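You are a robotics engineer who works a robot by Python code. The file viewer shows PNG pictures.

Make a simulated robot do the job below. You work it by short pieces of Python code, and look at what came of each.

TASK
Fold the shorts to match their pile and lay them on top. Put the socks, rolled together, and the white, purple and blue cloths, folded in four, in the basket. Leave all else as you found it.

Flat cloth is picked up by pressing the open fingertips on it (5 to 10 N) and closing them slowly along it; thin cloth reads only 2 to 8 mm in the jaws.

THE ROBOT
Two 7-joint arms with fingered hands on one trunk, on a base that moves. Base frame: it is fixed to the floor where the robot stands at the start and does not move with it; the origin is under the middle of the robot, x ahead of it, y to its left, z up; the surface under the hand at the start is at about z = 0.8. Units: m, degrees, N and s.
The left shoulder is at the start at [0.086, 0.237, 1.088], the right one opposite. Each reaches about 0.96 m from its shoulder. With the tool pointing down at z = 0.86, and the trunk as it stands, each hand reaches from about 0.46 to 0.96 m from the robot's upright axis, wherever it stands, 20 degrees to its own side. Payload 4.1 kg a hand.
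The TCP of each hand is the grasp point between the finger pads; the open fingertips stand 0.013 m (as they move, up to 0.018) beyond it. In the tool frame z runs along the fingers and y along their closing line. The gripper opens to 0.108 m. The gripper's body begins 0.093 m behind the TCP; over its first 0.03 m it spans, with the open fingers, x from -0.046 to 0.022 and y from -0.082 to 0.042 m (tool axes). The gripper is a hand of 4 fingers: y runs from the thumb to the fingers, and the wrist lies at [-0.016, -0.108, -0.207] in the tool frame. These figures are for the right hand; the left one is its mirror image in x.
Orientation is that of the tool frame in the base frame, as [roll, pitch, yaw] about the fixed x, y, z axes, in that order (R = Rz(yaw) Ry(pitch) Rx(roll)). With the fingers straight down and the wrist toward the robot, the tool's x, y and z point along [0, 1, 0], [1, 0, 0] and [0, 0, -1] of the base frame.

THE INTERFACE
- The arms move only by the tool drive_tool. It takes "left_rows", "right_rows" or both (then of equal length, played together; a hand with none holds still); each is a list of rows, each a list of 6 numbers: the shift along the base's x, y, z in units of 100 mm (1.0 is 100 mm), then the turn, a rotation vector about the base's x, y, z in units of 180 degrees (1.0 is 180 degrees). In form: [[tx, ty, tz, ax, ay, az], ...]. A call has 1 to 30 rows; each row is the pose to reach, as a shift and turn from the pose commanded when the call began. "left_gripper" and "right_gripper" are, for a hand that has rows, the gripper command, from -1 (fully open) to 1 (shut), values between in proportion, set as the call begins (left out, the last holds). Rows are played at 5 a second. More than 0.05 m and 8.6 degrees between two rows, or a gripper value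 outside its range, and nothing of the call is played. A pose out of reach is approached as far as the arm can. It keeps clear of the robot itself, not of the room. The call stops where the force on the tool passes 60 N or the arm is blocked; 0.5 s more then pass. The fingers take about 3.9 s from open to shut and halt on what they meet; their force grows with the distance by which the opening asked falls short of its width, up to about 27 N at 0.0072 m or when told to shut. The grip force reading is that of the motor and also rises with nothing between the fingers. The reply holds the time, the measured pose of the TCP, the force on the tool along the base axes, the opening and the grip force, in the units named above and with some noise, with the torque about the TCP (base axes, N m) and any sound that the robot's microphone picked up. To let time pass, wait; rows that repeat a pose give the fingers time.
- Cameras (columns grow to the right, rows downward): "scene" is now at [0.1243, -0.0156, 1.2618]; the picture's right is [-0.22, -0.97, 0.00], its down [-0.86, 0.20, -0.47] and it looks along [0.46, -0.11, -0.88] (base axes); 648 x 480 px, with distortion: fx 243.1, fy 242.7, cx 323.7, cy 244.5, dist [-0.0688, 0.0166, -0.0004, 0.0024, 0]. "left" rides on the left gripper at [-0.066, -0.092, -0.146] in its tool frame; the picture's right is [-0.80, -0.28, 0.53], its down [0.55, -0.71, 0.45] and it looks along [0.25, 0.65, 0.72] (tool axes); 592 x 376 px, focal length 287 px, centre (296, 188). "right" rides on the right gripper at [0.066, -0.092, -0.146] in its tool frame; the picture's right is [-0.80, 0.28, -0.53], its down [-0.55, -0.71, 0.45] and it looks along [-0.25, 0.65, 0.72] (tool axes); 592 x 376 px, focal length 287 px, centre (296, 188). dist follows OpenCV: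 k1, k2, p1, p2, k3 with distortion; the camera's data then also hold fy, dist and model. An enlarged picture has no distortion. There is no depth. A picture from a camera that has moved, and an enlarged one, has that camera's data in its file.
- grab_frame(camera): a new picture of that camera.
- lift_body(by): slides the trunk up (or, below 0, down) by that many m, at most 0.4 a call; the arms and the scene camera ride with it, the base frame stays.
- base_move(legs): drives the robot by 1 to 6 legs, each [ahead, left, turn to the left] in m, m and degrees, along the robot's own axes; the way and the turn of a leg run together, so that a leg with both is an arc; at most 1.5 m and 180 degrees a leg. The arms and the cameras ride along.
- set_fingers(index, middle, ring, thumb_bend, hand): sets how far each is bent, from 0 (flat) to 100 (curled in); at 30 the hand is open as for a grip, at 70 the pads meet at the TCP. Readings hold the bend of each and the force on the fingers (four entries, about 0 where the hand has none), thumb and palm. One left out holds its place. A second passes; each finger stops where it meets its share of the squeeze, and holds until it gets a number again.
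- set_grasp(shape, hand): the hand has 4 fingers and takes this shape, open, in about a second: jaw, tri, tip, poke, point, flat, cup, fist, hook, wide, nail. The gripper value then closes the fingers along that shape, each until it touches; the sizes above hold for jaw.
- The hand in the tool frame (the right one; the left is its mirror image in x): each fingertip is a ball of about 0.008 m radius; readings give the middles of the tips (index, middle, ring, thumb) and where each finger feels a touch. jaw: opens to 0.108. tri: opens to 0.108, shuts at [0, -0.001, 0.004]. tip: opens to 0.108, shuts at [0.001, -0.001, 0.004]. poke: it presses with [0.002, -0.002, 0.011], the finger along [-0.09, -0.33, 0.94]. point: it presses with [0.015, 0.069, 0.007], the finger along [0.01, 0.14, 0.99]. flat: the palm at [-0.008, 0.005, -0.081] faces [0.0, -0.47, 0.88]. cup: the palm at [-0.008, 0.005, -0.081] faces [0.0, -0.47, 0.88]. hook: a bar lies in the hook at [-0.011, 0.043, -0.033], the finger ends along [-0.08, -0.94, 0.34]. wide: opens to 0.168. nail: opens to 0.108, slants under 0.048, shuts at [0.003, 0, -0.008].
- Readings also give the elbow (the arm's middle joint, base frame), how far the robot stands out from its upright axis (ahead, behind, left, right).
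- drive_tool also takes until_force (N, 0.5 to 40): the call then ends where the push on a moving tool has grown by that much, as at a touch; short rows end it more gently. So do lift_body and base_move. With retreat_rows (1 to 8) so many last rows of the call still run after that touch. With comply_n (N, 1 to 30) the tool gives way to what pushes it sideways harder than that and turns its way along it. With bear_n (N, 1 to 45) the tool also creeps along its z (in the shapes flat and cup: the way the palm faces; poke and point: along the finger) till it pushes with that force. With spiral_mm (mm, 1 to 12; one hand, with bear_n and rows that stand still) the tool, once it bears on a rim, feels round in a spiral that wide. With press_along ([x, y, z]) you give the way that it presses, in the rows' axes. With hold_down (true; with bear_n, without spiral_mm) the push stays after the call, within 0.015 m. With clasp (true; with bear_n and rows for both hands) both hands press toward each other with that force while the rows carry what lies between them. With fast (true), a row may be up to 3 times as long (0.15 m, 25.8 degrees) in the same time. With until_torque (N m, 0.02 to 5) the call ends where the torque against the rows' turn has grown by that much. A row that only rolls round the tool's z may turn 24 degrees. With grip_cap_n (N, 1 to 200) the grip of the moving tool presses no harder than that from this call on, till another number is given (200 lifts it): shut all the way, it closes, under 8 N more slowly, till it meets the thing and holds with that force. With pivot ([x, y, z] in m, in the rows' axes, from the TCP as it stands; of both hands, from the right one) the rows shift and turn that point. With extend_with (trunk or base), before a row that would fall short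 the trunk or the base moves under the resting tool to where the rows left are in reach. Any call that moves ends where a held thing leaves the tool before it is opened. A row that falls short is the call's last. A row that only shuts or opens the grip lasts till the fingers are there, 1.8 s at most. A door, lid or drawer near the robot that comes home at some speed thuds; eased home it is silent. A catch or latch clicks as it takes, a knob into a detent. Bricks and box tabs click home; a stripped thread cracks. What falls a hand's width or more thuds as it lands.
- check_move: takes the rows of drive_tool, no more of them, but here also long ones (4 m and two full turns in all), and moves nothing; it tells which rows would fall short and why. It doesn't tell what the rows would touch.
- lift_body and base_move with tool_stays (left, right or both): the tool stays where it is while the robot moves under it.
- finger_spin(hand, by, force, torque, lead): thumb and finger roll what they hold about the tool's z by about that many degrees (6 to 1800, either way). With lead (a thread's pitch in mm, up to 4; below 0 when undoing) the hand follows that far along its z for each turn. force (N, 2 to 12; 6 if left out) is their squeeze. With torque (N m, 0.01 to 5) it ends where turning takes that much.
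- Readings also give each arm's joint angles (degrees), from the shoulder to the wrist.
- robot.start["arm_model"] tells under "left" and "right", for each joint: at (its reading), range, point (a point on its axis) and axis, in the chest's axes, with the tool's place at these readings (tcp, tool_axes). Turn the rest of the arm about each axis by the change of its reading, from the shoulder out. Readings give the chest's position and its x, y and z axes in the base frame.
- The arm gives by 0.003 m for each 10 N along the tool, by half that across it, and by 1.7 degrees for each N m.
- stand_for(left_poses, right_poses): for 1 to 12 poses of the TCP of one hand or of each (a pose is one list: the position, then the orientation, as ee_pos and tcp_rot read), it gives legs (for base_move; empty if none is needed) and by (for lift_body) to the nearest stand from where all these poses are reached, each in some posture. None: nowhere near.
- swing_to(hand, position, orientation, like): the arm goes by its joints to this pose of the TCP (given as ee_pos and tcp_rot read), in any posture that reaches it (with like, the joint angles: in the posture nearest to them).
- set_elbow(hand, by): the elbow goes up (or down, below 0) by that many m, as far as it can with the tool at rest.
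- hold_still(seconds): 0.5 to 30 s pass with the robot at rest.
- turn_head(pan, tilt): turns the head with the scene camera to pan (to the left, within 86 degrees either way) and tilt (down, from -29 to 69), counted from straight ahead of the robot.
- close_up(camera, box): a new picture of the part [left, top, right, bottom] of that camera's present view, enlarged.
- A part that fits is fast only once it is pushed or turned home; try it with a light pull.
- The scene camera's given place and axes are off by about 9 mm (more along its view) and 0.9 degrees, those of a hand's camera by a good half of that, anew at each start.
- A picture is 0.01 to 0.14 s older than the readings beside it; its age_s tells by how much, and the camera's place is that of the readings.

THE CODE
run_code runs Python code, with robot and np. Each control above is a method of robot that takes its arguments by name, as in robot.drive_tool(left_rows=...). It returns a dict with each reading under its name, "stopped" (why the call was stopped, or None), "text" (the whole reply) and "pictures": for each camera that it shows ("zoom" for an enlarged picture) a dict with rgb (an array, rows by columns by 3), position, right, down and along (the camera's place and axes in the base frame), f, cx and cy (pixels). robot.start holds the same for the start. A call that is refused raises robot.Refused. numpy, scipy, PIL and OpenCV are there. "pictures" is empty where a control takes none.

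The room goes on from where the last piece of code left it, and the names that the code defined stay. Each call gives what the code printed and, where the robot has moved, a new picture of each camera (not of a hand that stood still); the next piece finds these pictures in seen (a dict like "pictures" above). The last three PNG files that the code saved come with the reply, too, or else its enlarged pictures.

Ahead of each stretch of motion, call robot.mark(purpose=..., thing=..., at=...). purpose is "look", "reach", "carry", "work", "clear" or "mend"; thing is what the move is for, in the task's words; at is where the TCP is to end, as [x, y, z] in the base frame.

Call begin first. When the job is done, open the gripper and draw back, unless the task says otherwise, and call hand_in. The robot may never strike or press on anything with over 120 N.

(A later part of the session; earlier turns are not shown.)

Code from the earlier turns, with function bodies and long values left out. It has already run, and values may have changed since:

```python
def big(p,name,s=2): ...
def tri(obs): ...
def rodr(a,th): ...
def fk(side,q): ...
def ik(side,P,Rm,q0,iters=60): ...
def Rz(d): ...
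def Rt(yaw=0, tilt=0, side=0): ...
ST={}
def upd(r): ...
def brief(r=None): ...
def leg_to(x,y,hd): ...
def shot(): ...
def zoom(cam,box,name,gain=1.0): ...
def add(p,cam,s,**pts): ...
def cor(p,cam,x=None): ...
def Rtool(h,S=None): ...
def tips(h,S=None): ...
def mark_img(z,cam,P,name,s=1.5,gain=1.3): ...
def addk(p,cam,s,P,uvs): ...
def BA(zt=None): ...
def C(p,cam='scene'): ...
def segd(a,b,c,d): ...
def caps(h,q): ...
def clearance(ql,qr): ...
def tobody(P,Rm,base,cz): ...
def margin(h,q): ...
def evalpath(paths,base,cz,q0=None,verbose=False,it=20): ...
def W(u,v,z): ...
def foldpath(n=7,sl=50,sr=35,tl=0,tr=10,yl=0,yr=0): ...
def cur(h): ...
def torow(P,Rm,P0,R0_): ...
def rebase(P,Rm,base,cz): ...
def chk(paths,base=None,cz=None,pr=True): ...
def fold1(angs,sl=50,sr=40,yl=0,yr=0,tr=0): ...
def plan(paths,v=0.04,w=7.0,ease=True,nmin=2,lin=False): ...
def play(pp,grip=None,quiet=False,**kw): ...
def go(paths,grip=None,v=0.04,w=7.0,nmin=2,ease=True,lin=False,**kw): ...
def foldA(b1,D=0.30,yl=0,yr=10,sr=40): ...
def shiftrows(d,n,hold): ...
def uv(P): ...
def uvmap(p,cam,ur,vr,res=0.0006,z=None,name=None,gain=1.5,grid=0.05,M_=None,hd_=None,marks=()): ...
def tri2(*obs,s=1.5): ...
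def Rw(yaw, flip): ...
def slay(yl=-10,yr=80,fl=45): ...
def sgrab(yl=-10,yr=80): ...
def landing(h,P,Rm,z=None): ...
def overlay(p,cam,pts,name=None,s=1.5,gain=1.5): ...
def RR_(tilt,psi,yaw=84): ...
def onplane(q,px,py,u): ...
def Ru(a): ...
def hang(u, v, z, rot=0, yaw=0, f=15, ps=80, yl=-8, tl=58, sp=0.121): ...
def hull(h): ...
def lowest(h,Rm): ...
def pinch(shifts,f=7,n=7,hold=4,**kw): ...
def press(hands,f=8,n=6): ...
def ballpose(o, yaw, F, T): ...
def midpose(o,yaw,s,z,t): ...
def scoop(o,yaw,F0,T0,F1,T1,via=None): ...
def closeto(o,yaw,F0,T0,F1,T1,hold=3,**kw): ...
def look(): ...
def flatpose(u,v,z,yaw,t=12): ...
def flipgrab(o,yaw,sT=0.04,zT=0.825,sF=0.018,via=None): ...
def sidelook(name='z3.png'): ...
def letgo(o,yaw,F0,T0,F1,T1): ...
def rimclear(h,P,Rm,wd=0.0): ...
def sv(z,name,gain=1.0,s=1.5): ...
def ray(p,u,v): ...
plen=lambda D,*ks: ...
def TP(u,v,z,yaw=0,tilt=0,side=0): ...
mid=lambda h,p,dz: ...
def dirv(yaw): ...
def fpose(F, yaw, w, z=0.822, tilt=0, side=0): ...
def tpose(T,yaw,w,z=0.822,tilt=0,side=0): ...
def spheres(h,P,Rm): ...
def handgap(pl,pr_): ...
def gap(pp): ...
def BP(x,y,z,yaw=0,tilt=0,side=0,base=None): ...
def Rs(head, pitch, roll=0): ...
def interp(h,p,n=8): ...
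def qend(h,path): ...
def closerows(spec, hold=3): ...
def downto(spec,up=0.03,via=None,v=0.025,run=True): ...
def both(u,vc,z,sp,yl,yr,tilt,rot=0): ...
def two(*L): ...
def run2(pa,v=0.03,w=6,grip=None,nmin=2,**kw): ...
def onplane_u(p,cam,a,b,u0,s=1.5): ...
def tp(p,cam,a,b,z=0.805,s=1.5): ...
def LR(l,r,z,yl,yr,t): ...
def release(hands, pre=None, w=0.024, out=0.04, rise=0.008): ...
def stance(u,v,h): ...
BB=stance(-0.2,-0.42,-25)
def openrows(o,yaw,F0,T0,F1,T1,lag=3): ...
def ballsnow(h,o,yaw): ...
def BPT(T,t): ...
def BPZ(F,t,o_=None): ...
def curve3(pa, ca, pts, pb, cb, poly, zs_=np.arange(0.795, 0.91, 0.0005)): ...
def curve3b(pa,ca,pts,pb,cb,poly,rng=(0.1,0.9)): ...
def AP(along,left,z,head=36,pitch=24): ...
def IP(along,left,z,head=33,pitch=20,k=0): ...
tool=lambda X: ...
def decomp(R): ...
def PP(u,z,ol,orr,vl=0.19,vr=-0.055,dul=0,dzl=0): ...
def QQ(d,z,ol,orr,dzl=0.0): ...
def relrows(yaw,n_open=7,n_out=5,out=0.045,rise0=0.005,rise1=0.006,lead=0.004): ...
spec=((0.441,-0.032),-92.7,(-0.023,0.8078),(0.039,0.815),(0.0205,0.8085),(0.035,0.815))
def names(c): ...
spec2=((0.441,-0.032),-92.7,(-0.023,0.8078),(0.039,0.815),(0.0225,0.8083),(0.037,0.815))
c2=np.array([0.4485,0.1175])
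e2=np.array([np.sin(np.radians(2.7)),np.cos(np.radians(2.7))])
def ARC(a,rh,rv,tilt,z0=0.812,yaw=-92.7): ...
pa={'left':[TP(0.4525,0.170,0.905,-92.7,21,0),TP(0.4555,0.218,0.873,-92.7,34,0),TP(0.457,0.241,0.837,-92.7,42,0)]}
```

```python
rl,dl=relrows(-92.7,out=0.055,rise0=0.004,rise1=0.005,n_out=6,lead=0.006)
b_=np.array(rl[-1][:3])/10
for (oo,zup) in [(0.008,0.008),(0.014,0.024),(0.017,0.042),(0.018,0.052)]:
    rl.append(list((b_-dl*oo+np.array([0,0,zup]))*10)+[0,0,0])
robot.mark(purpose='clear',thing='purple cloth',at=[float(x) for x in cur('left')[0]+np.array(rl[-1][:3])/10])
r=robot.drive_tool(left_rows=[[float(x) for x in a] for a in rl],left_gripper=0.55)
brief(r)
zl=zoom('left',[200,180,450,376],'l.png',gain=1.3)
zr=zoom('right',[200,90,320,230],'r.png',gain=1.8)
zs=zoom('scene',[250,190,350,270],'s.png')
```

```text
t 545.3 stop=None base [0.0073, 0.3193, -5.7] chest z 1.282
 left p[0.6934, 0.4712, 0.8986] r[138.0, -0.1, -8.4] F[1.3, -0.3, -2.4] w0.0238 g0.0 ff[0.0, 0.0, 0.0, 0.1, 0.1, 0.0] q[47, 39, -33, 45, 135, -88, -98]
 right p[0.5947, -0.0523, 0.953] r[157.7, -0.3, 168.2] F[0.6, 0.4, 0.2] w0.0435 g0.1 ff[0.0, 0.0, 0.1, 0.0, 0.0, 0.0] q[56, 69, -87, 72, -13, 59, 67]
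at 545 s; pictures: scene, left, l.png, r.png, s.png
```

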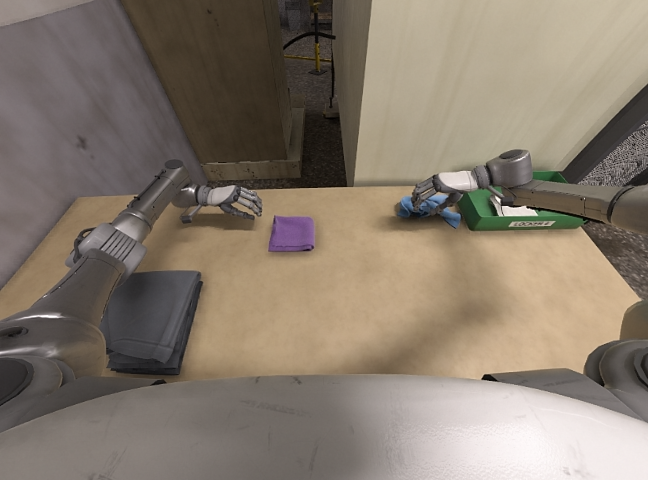

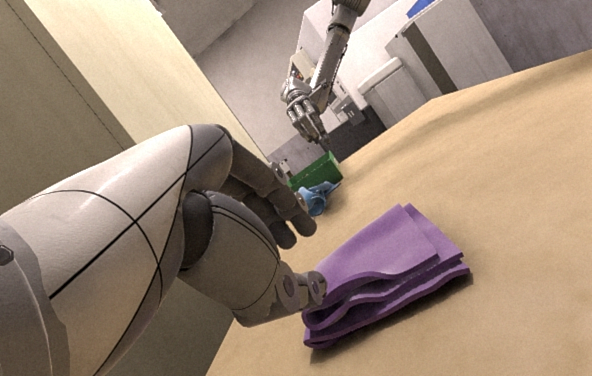

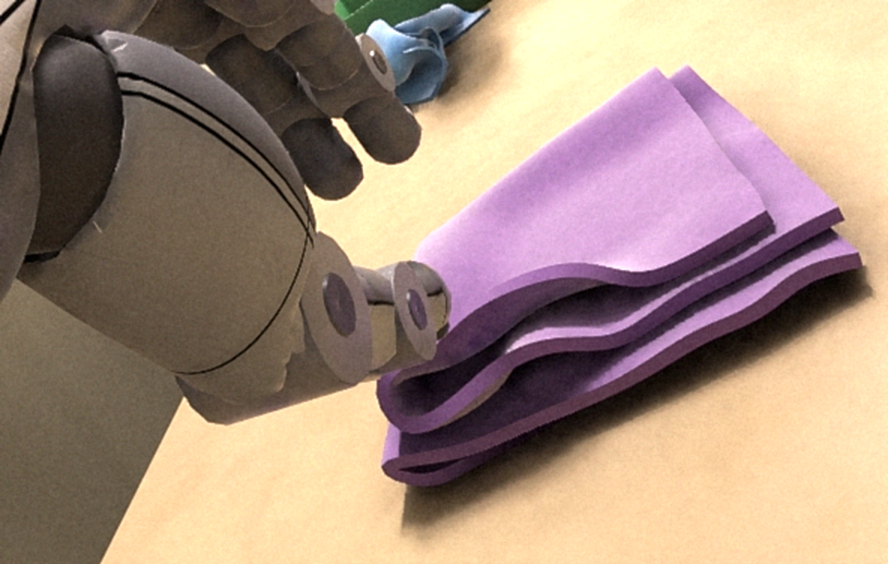

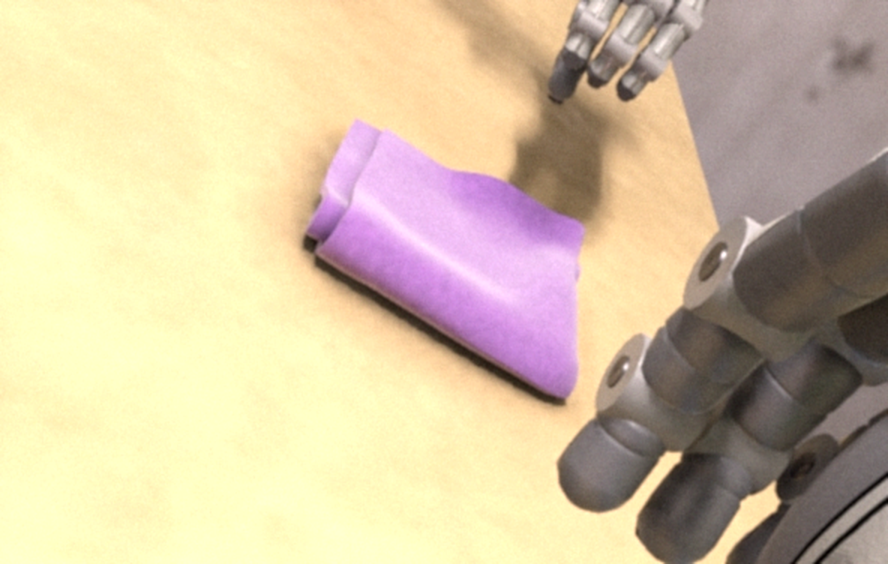

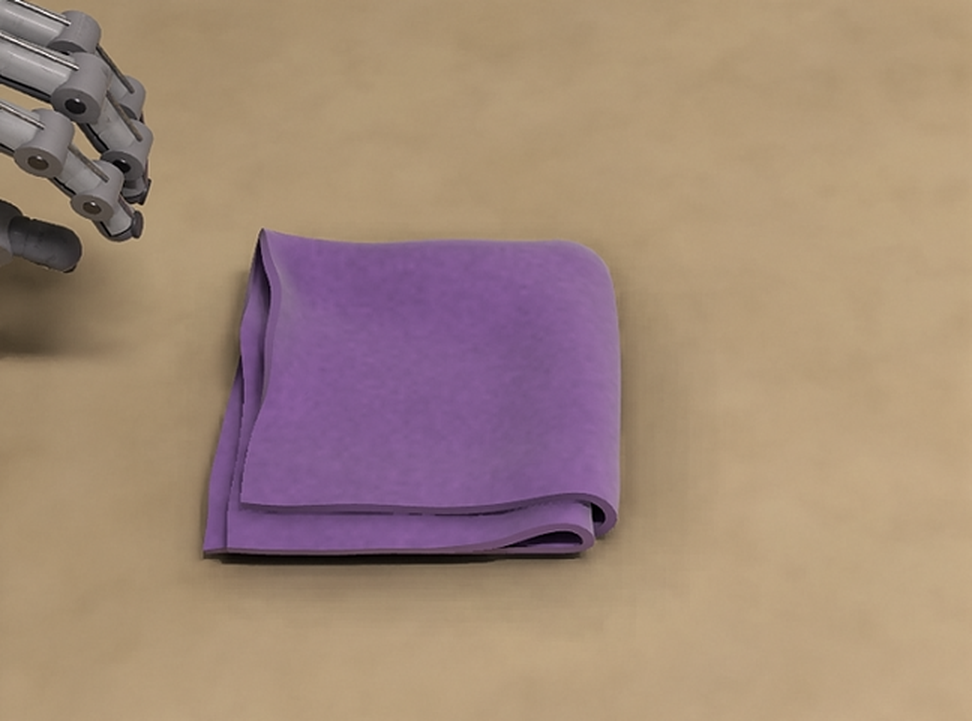

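```python
print('2nd near corner',tri2((zs,'scene',204,550),(zl,'left',860,256)))
print('3rd near corner',tri2((zs,'scene',227,547),(zl,'left',840,208)))
print('top near corner',tri2((zs,'scene',241,502),(zl,'left',766,212)))
print('top far corner',tri2((zs,'scene',262,231),(zl,'left',380,385)))
for nm,(a,b,z) in dict(l2=(226,410,0.812),l3=(243,410,0.822),l4=(262,410,0.833),fold=(620,400,0.816),far=(430,243,0.825),near=(400,552,0.81)).items():
    print(nm,tp(zs,'scene',a,b,z=z))
print('Lcam 2nd edge',[tp(zl,'left',a,b,z=0.812) for a,b in [(700,315),(600,378),(500,422),(385,465)]])
print('Lcam bottom?',[tp(zl,'left',a,b,z=0.802) for a,b in [(750,312),(650,372),(560,425),(480,468)]])
zl2=zoom('left',[320,255,480,357],'l2.png',gain=2.0)
zb=zoom('scene',[440,160,600,250],'b.png')
print(BB, ST['robot x, y, heading'])
```

```text
2nd near corner (array([0.60353642, 0.44334822, 0.80979008]), np.float64(3.4))
3rd near corner (array([0.59841089, 0.43321231, 0.81733985]), np.float64(3.3))
top near corner (array([0.61372532, 0.42671637, 0.82387433]), np.float64(2.6))
top far corner (array([0.73544218, 0.41569576, 0.83851217]), np.float64(2.7))
l2 [0.4404 0.2751]
l3 [0.4324 0.2656]
l4 [0.4236 0.2554]
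fold [0.4373 0.1202]
far [0.5136 0.1974]
near [0.3724 0.2027]
Lcam 2nd edge [array([0.4162, 0.2705]), array([0.4488, 0.2733]), array([0.482 , 0.2685]), array([0.5246, 0.2588])]
Lcam bottom? [array([0.4047, 0.2651]), array([0.4374, 0.267 ]), array([0.4679, 0.2683]), array([0.4959, 0.2679])]
(-0.038419786582595095, -0.19203863827150178, -30.8) [0.0073, 0.3193, -5.7]
at 545 s; pictures: l2.png, b.png
```

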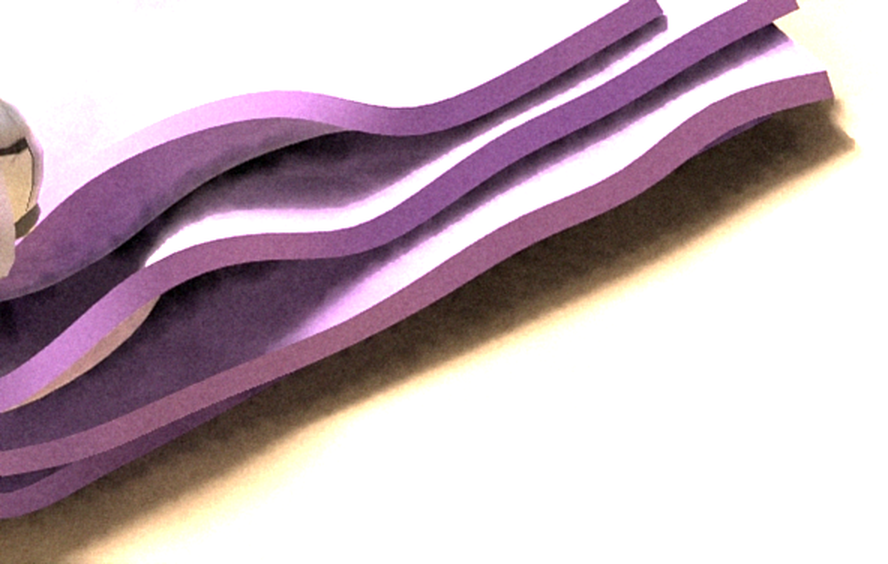

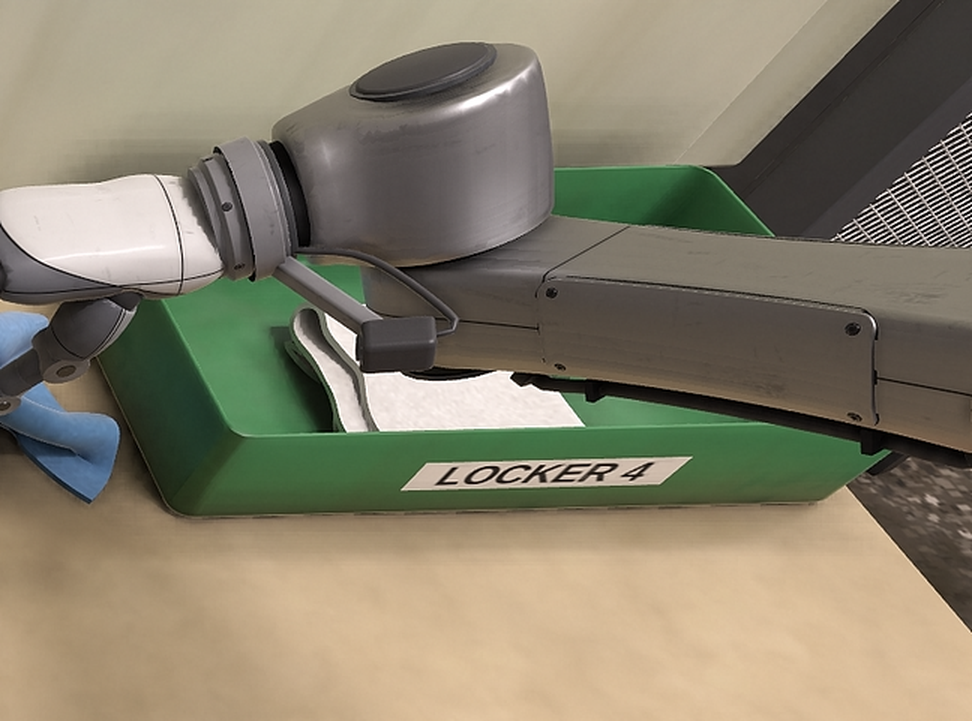

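```python
spec3=((0.450,0.273),-92.7,(-0.043,0.827),(0.020,0.8073),(-0.040,0.8205),(-0.0275,0.8100))
Pa,Ra,wa=ballpose(*spec3[:4]); print(uv(Pa),wa,decomp(Ra)[0])
Pb,Rb,wb=ballpose(spec3[0],spec3[1],spec3[4],spec3[5]); print(uv(Pb),wb,decomp(Rb)[0])
pa={'left':[TP(0.452,0.275,0.878,-92.7,27,0),(Pa+np.array([0,0,0.022]),Ra),(Pa,Ra)],
    'right':[TP(0.36,-0.20,1.0,62,24,0),TP(0.28,-0.175,1.04,38,26,0),TP(0.25,-0.165,1.05,28,27,0)]}
pp=plan(pa,v=0.026,w=7.0)
t_=chk(pa,pr=False); g_=gap(pp); print(len(pp['left']),t_,g_)
if t_.startswith('every') and g_>0.03:
    robot.mark(purpose='reach',thing='purple cloth',at=[float(x) for x in Pa])
    play(pp,grip={'left':wa})
    print(ballsnow('left',spec3[0],spec3[1]),ST['right_elbow'])
    zs=zoom('scene',[245,190,345,270],'s.png')
    zl=zoom('left',[200,170,500,376],'l.png',gain=1.4)
```

```text
[0.4495 0.2626 0.8206] 0.050508257059249786 [-92.7  17.4   0. ]
[0.4485 0.2416 0.818 ] 0.0008248277173144788 [-92.7  40.   -0. ]
10 every row is in reach 0.429
t 548.1 stop=None base [0.0073, 0.3193, -5.7] chest z 1.283
 left p[0.6754, 0.4216, 0.823] r[162.8, 0.2, -8.5] F[0.9, 1.6, 2.3] w0.0493 g0.0 ff[0.0, 0.1, 0.0, 0.1, 4.8, 0.1] q[47, 40, -50, 66, 116, -65, -82]
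 right p[0.4347, 0.0165, 1.0502] r[153.0, -0.1, 112.1] F[0.3, -1.3, 0.8] w0.0435 g0.0 ff[0.0, 0.0, 0.0, 0.0, 0.0, 0.0] q[8, 93, -48, 144, -24, -31, 96]
((-0.042920197268894546, 0.8291), (0.019586697398390553, 0.8104)) [0.055, -0.315, 1.284]
at 548 s; pictures: scene, right, left, s.png, l.png
```

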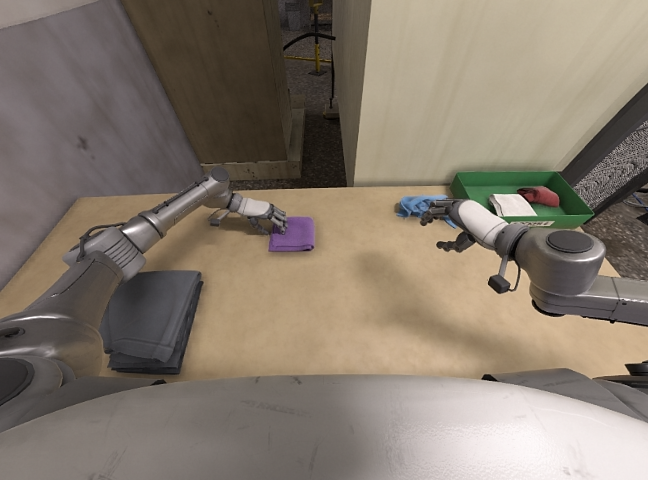

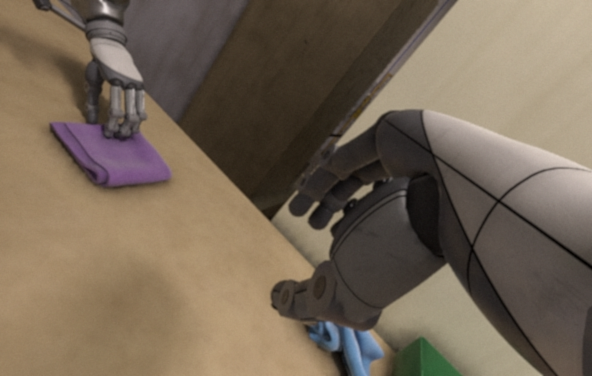

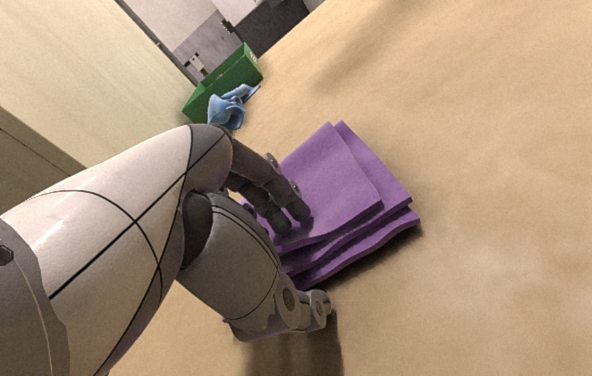

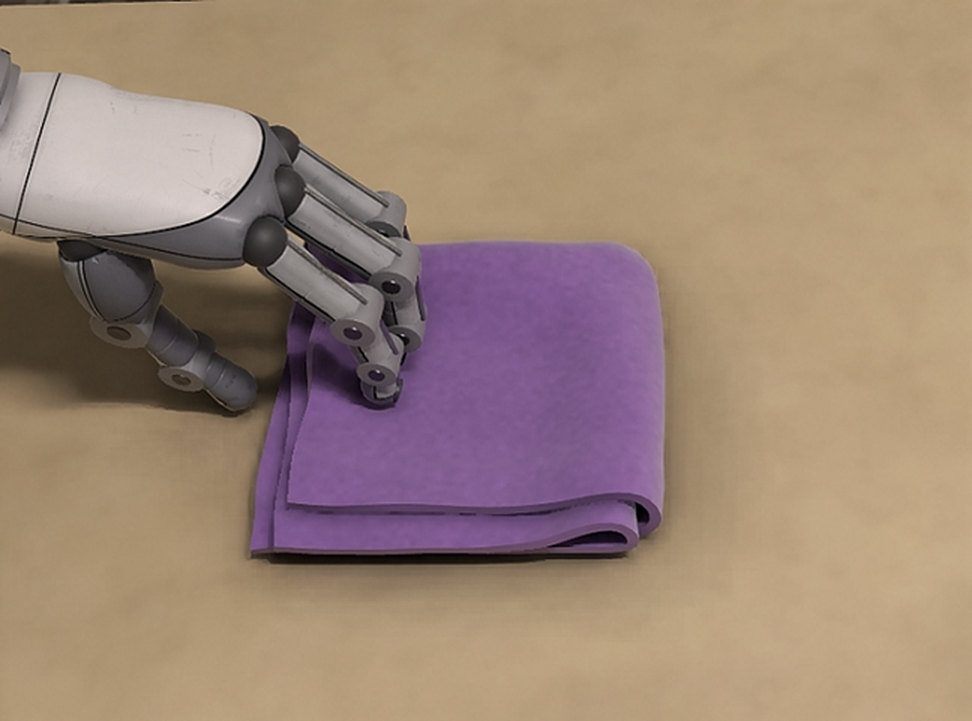

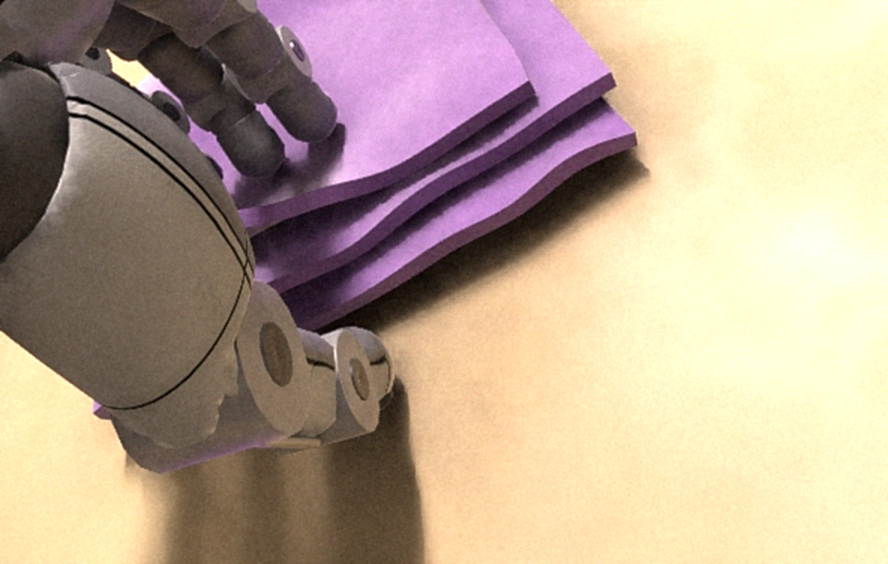

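```python
spec3=((0.450,0.273),-92.7,(-0.043,0.8275),(0.020,0.8083),(-0.040,0.821),(-0.0270,0.8105))
robot.mark(purpose='reach',thing='purple cloth',at=[float(x) for x in Pb])
play(closerows({'left':spec3},hold=4),grip={'left':0})
print(ballsnow('left',spec3[0],spec3[1]), decomp(cur('left')[1])[0],uv(cur('left')[0]))
zs0=zoom('scene',[245,190,345,270],'s0.png')
robot.mark(purpose='carry',thing='purple cloth',at=[float(x) for x in TP(0.537,-0.55,0.85)[0]])
r=run2({'left':[TP(0.448,0.232,0.85,-92.7,38,0),TP(0.447,0.21,0.885,-92.7,34,0)]},v=0.018,w=5)
zs=zoom('scene',[245,180,355,270],'s.png')
zl=zoom('left',[200,150,520,376],'l.png',gain=1.4)
```

```text
t 551.2 stop=None base [0.0074, 0.3193, -5.7] chest z 1.283
 left p[0.6752, 0.4022, 0.821] r[140.8, -0.4, -8.4] F[2.0, 3.1, 10.7] w0.0000 g26.9 ff[0.1, 0.1, 0.0, 0.0, 4.8, 0.0] q[46, 30, -35, 40, 128, -82, -103]
 right p[0.4344, 0.0161, 1.0505] r[153.0, 0.0, 112.2] F[-0.5, -0.4, 0.3] w0.0435 g0.1 ff[0.0, 0.0, 0.1, 0.0, 0.0, 0.0] q[8, 93, -48, 144, -24, -31, 96]
((-0.0368077020108191, 0.82005), (-0.021324426228405583, 0.8093)) [-92.6  39.2   0.4] [0.4499 0.2433 0.821 ]
every row is in reach gap 0.394 (np.float64(0.0), 9, 28)
t 553.0 stop=None base [0.0073, 0.3193, -5.7] chest z 1.281
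 left p[0.667, 0.3675, 0.8807] r[145.9, 0.1, -8.5] F[-0.1, 0.1, -1.8] w0.0000 g27.3 ff[0.0, 0.0, 0.1, 0.0, 0.0, 0.1] q[45, 38, -42, 67, 128, -67, -86]
 right p[0.4351, 0.0161, 1.0504] r[153.1, 0.0, 112.2] F[-0.8, 0.1, 1.1] w0.0435 g0.0 ff[0.0, 0.1, 0.1, 0.1, 0.1, 0.0] q[8, 94, -47, 144, -24, -31, 96]
at 553 s; pictures: scene, left, s0.png, s.png, l.png
```

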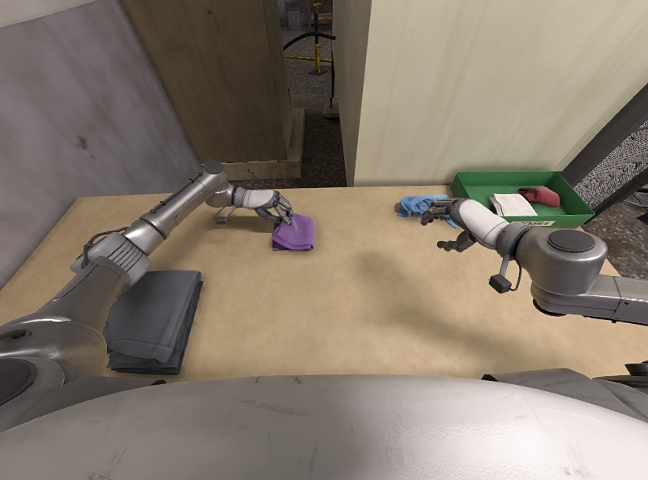

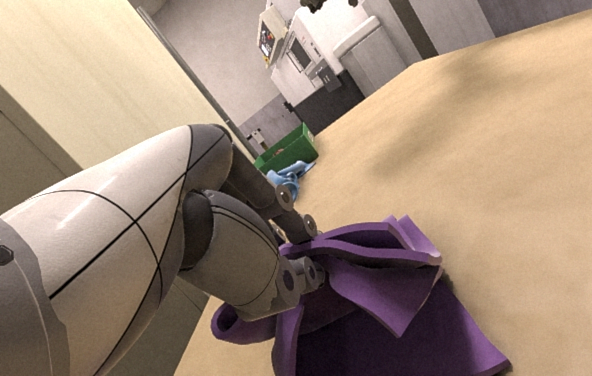

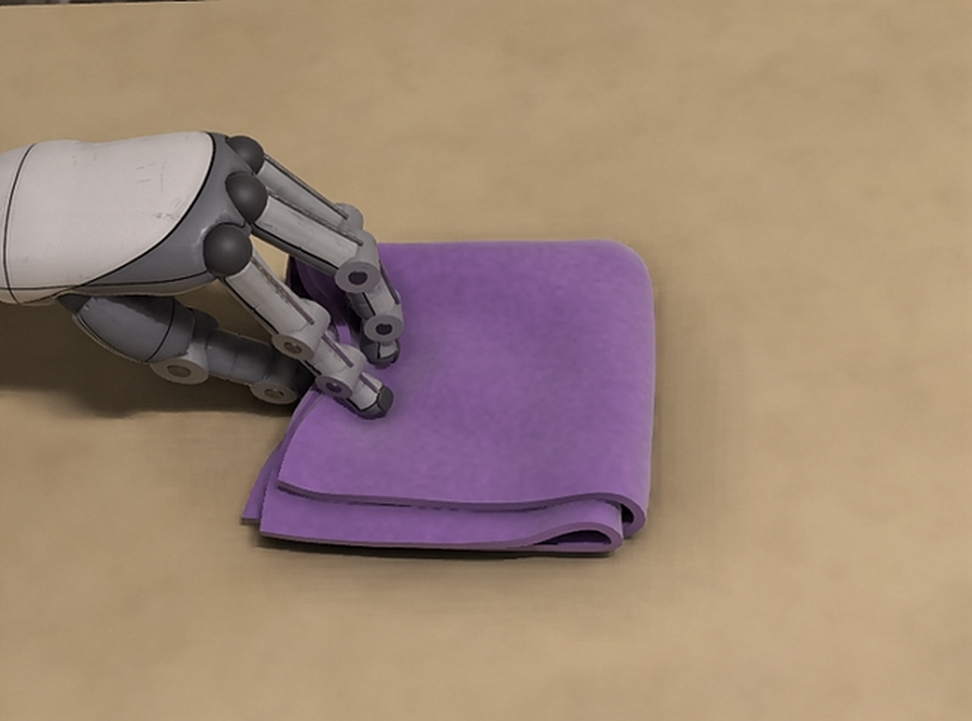

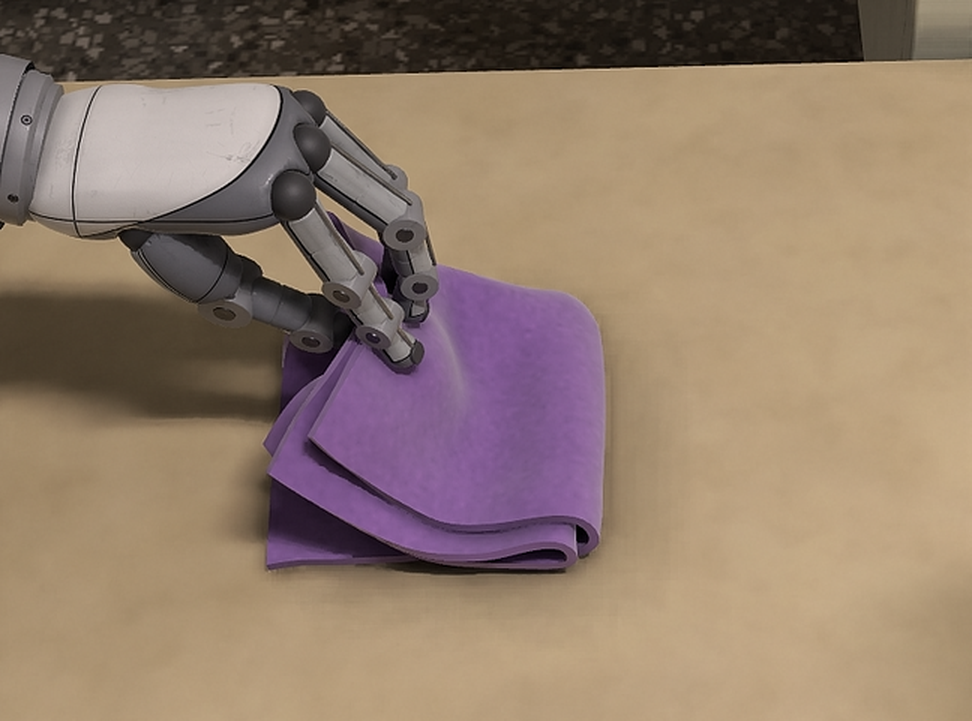

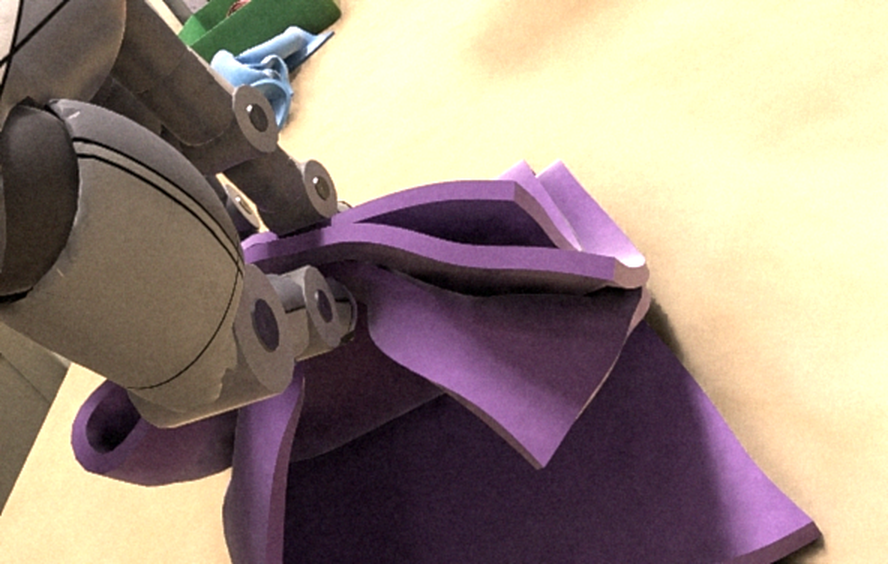

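```python
robot.mark(purpose='mend',thing='purple cloth',at=[float(x) for x in TP(0.449,0.243,0.826)[0]])
r=run2({'left':[TP(0.448,0.229,0.852,-92.7,38,0),TP(0.449,0.2425,0.8265,-92.7,39,0)]},v=0.018,w=5)
rows=openrows((0.450,0.273),-92.7,(-0.037,0.829),(-0.022,0.817),(-0.034,0.838),(0.016,0.8165),lag=3)
print(type(rows), len(rows))
if isinstance(rows,tuple): print(rows[1], len(rows[0]))
zl=zoom('left',[200,150,520,376],'l.png',gain=1.4)
zs=zoom('scene',[245,190,345,270],'s.png')
```

```text
every row is in reach gap 0.397 (np.float64(0.0), 9, 27)
t 555.0 stop=None base [0.0073, 0.3193, -5.7] chest z 1.281
 left p[0.6747, 0.4019, 0.827] r[141.1, 0.2, -8.6] F[-0.1, 0.4, -0.9] w0.0000 g27.6 ff[0.0, 0.1, 0.1, 0.1, 0.1, 0.0] q[46, 31, -36, 44, 129, -80, -101]
 right p[0.4349, 0.0161, 1.0503] r[153.0, 0.0, 112.2] F[-0.9, 0.2, 1.0] w0.0435 g0.0 ff[0.0, 0.0, 0.0, 0.0, 0.0, 0.0] q[8, 93, -47, 144, -24, -31, 96]
<class 'tuple'> 2
0.0389265560181792 10
at 555 s; pictures: scene, left, l.png, s.png
```

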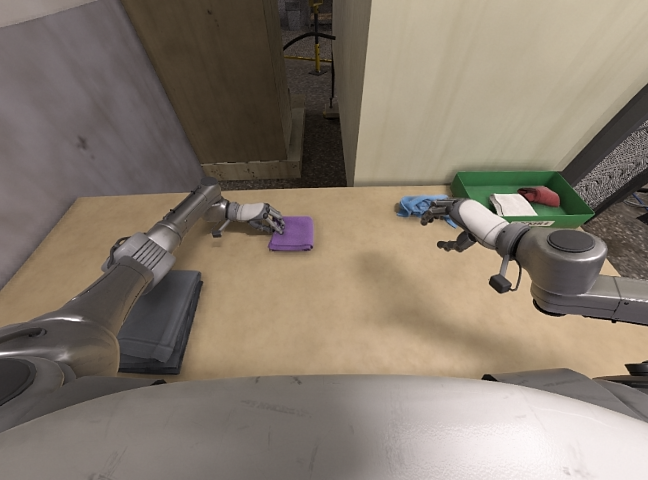

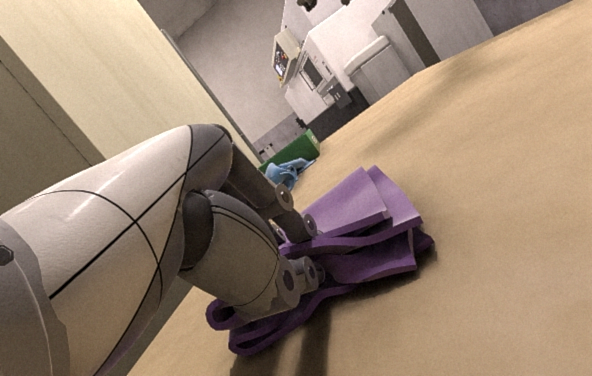

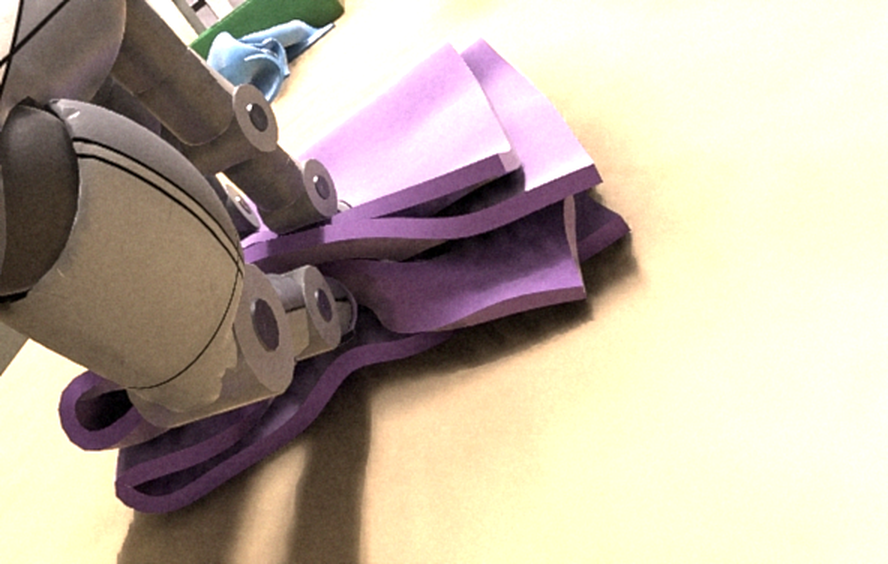

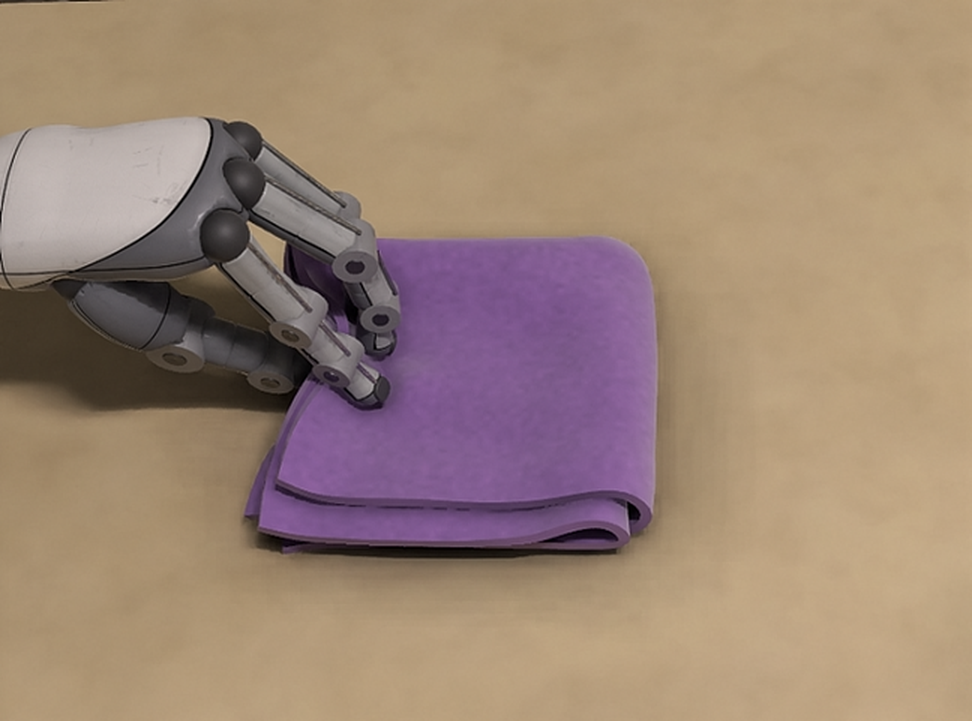

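```python
rows,w1=openrows((0.450,0.273),-92.7,(-0.037,0.8285),(-0.022,0.8165),(-0.036,0.843),(0.020,0.8195),lag=3)
print(w1,[ (uv(p[0]).round(3),decomp(p[1])[0][1]) for p in rows[::3]])
Pe,Re=rows[-1][0],rows[-1][1]
more=[]
from scipy.spatial.transform import Rotation as _Ro, Slerp as _Sl
Pt,Rtt=TP(0.449,0.238,0.888,-92.7,8,0)
sl=_Sl([0,1],_Ro.from_matrix([Re,Rtt]))
for f,g in [(0.2,0.0),(0.5,0.15),(0.8,0.5),(0.95,0.85),(1,1)]:
    p=Pe.copy(); p[2]=Pe[2]+(Pt[2]-Pe[2])*f; p[:2]=Pe[:2]+(Pt[:2]-Pe[:2])*g
    more.append((p,sl(g*0.7+f*0.3).as_matrix()))
play({'left':[(a[0],a[1]) for a in rows]+more},grip={'left':w1})
zl=zoom('left',[250,150,570,376],'l.png',gain=1.4)
zs=zoom('scene',[245,190,345,270],'s.png')
```

```text
0.04523096409575595 [(array([0.449, 0.246, 0.825]), np.float64(38.7)), (array([0.449, 0.248, 0.827]), np.float64(33.7)), (array([0.449, 0.256, 0.83 ]), np.float64(26.6)), (array([0.45 , 0.264, 0.834]), np.float64(23.4))]
t 559.3 stop=None base [0.0073, 0.3193, -5.7] chest z 1.281
 left p[0.675, 0.3968, 0.8857] r[172.1, 0.0, -8.4] F[0.9, 1.8, -0.9] w0.0442 g0.1 ff[0.0, 0.0, 0.1, 0.0, 0.0, 0.0] q[54, 46, -58, 82, 109, -59, -62]
 right p[0.4351, 0.0162, 1.0503] r[153.1, 0.0, 112.2] F[0.2, -0.1, 2.6] w0.0435 g0.0 ff[0.0, 0.1, 0.2, 0.0, 0.0, 0.0] q[8, 94, -47, 144, -24, -31, 96]
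at 559 s; pictures: scene, left, l.png, s.png
```

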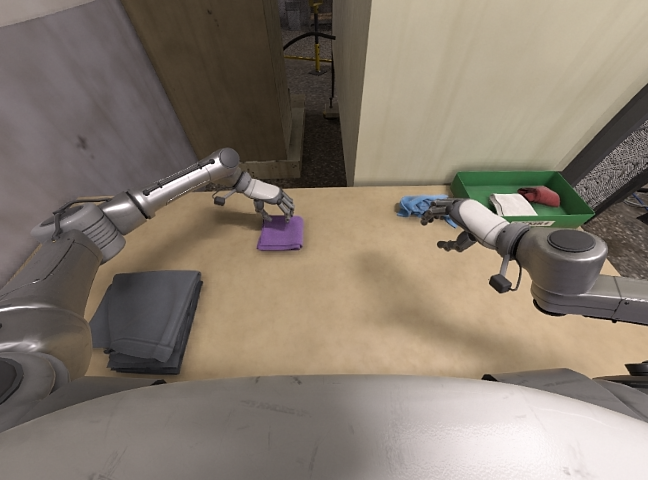

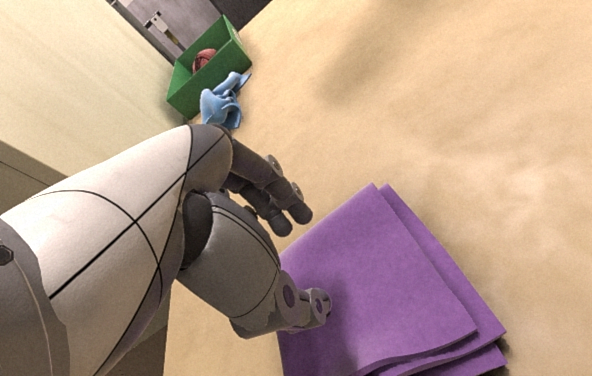

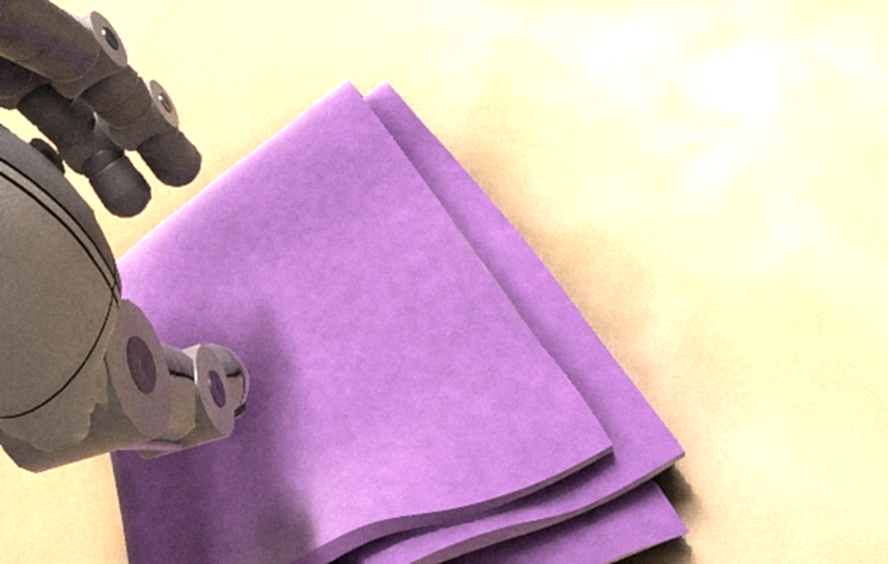

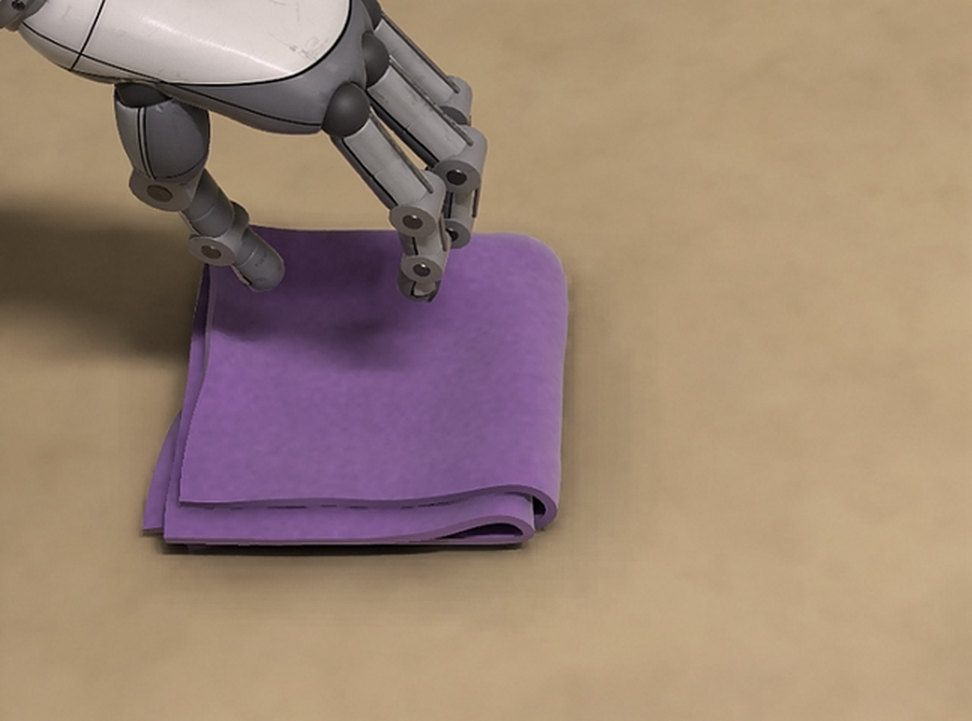

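```python
for nm,(a,b,z) in dict(foldN=(556,512,0.815),foldM=(564,400,0.816),foldF=(567,280,0.816),far=(400,233,0.825),near=(400,545,0.81),c2=(143,528,0.81),c3=(165,540,0.817),c4=(181,500,0.825),c1=(190,548,0.803)).items():
    print(nm,tp(zs,'scene',a,b,z=z))
print([tp(zl,'left',a,b,z=0.823) for a,b in [(350,82),(250,155),(130,250)]])
print(tri2((zs,'scene',181,500),(zl,'left',612,447)))
zr=zoom('right',[10,90,190,210],'r.png',gain=1.8)
```

```text
foldN [0.3849 0.1612]
foldM [0.4376 0.1598]
foldF [0.4997 0.1605]
far [0.5196 0.2289]
near [0.375  0.2201]
c2 [0.3858 0.3187]
c3 [0.3752 0.3072]
c4 [0.3877 0.301 ]
c1 [0.3809 0.3018]
[array([0.3837, 0.1638]), array([0.4301, 0.1653]), array([0.4906, 0.1705])]
(array([0.61852501, 0.46642116, 0.82513032]), np.float64(2.6))
at 559 s; pictures: r.png
```

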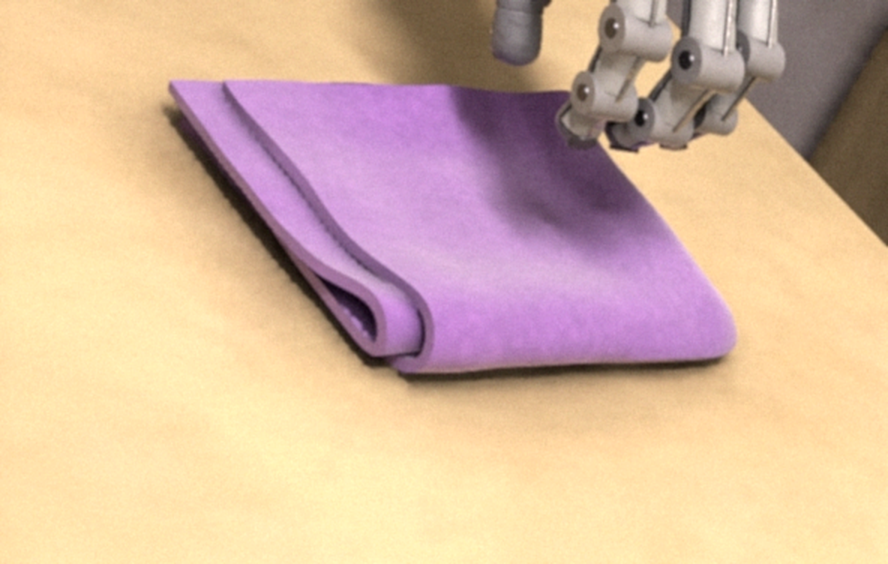

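```python
spec4=((0.451,0.161),-90.5,(-0.019,0.8076),(0.044,0.8225),(0.027,0.8088),(0.041,0.8182))
Pa,Ra,wa=ballpose(*spec4[:4]); print(uv(Pa),wa,decomp(Ra)[0])
Pb,Rb,wb=ballpose(spec4[0],spec4[1],spec4[4],spec4[5]); print(uv(Pb),wb,decomp(Rb)[0])
pa={'left':[TP(0.45,0.185,0.876,-91,-6,0),(Pa+np.array([0,0,0.026]),Ra),(Pa,Ra)]}
robot.mark(purpose='reach',thing='purple cloth',at=[float(x) for x in Pb])
r=run2(pa,v=0.022,w=6,grip={'left':wa})
print(ballsnow('left',spec4[0],spec4[1]))
zs=zoom('scene',[245,190,345,270],'s.png')
zr=zoom('right',[10,90,190,210],'r.png',gain=1.8)
```

```text
[0.4511 0.1727 0.8186] 0.04923801047298257 [-90.5 -13.3   0. ]
[0.4513 0.193  0.8165] 0.001362977198585115 [-90.5 -33.9   0. ]
every row is in reach gap 0.331 (np.float64(0.0), 9, 50)
t 561.2 stop=None base [0.0073, 0.3193, -5.7] chest z 1.281
 left p[0.6692, 0.3308, 0.8205] r[-166.9, 0.1, -6.4] F[-0.6, 1.9, 3.2] w0.0476 g0.0 ff[2.5, 0.0, 0.0, 0.1, 0.0, 0.0] q[62, 33, -75, 79, 86, -57, -39]
 right p[0.4345, 0.0157, 1.0503] r[153.0, 0.0, 112.2] F[0.5, -0.4, 1.8] w0.0435 g0.1 ff[0.0, 0.0, 0.0, 0.0, 0.0, 0.0] q[8, 94, -47, 144, -24, -31, 96]
((-0.019802300364095034, 0.8088), (0.0439236353754624, 0.825))
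at 561 s; pictures: scene, left, s.png, r.png
```

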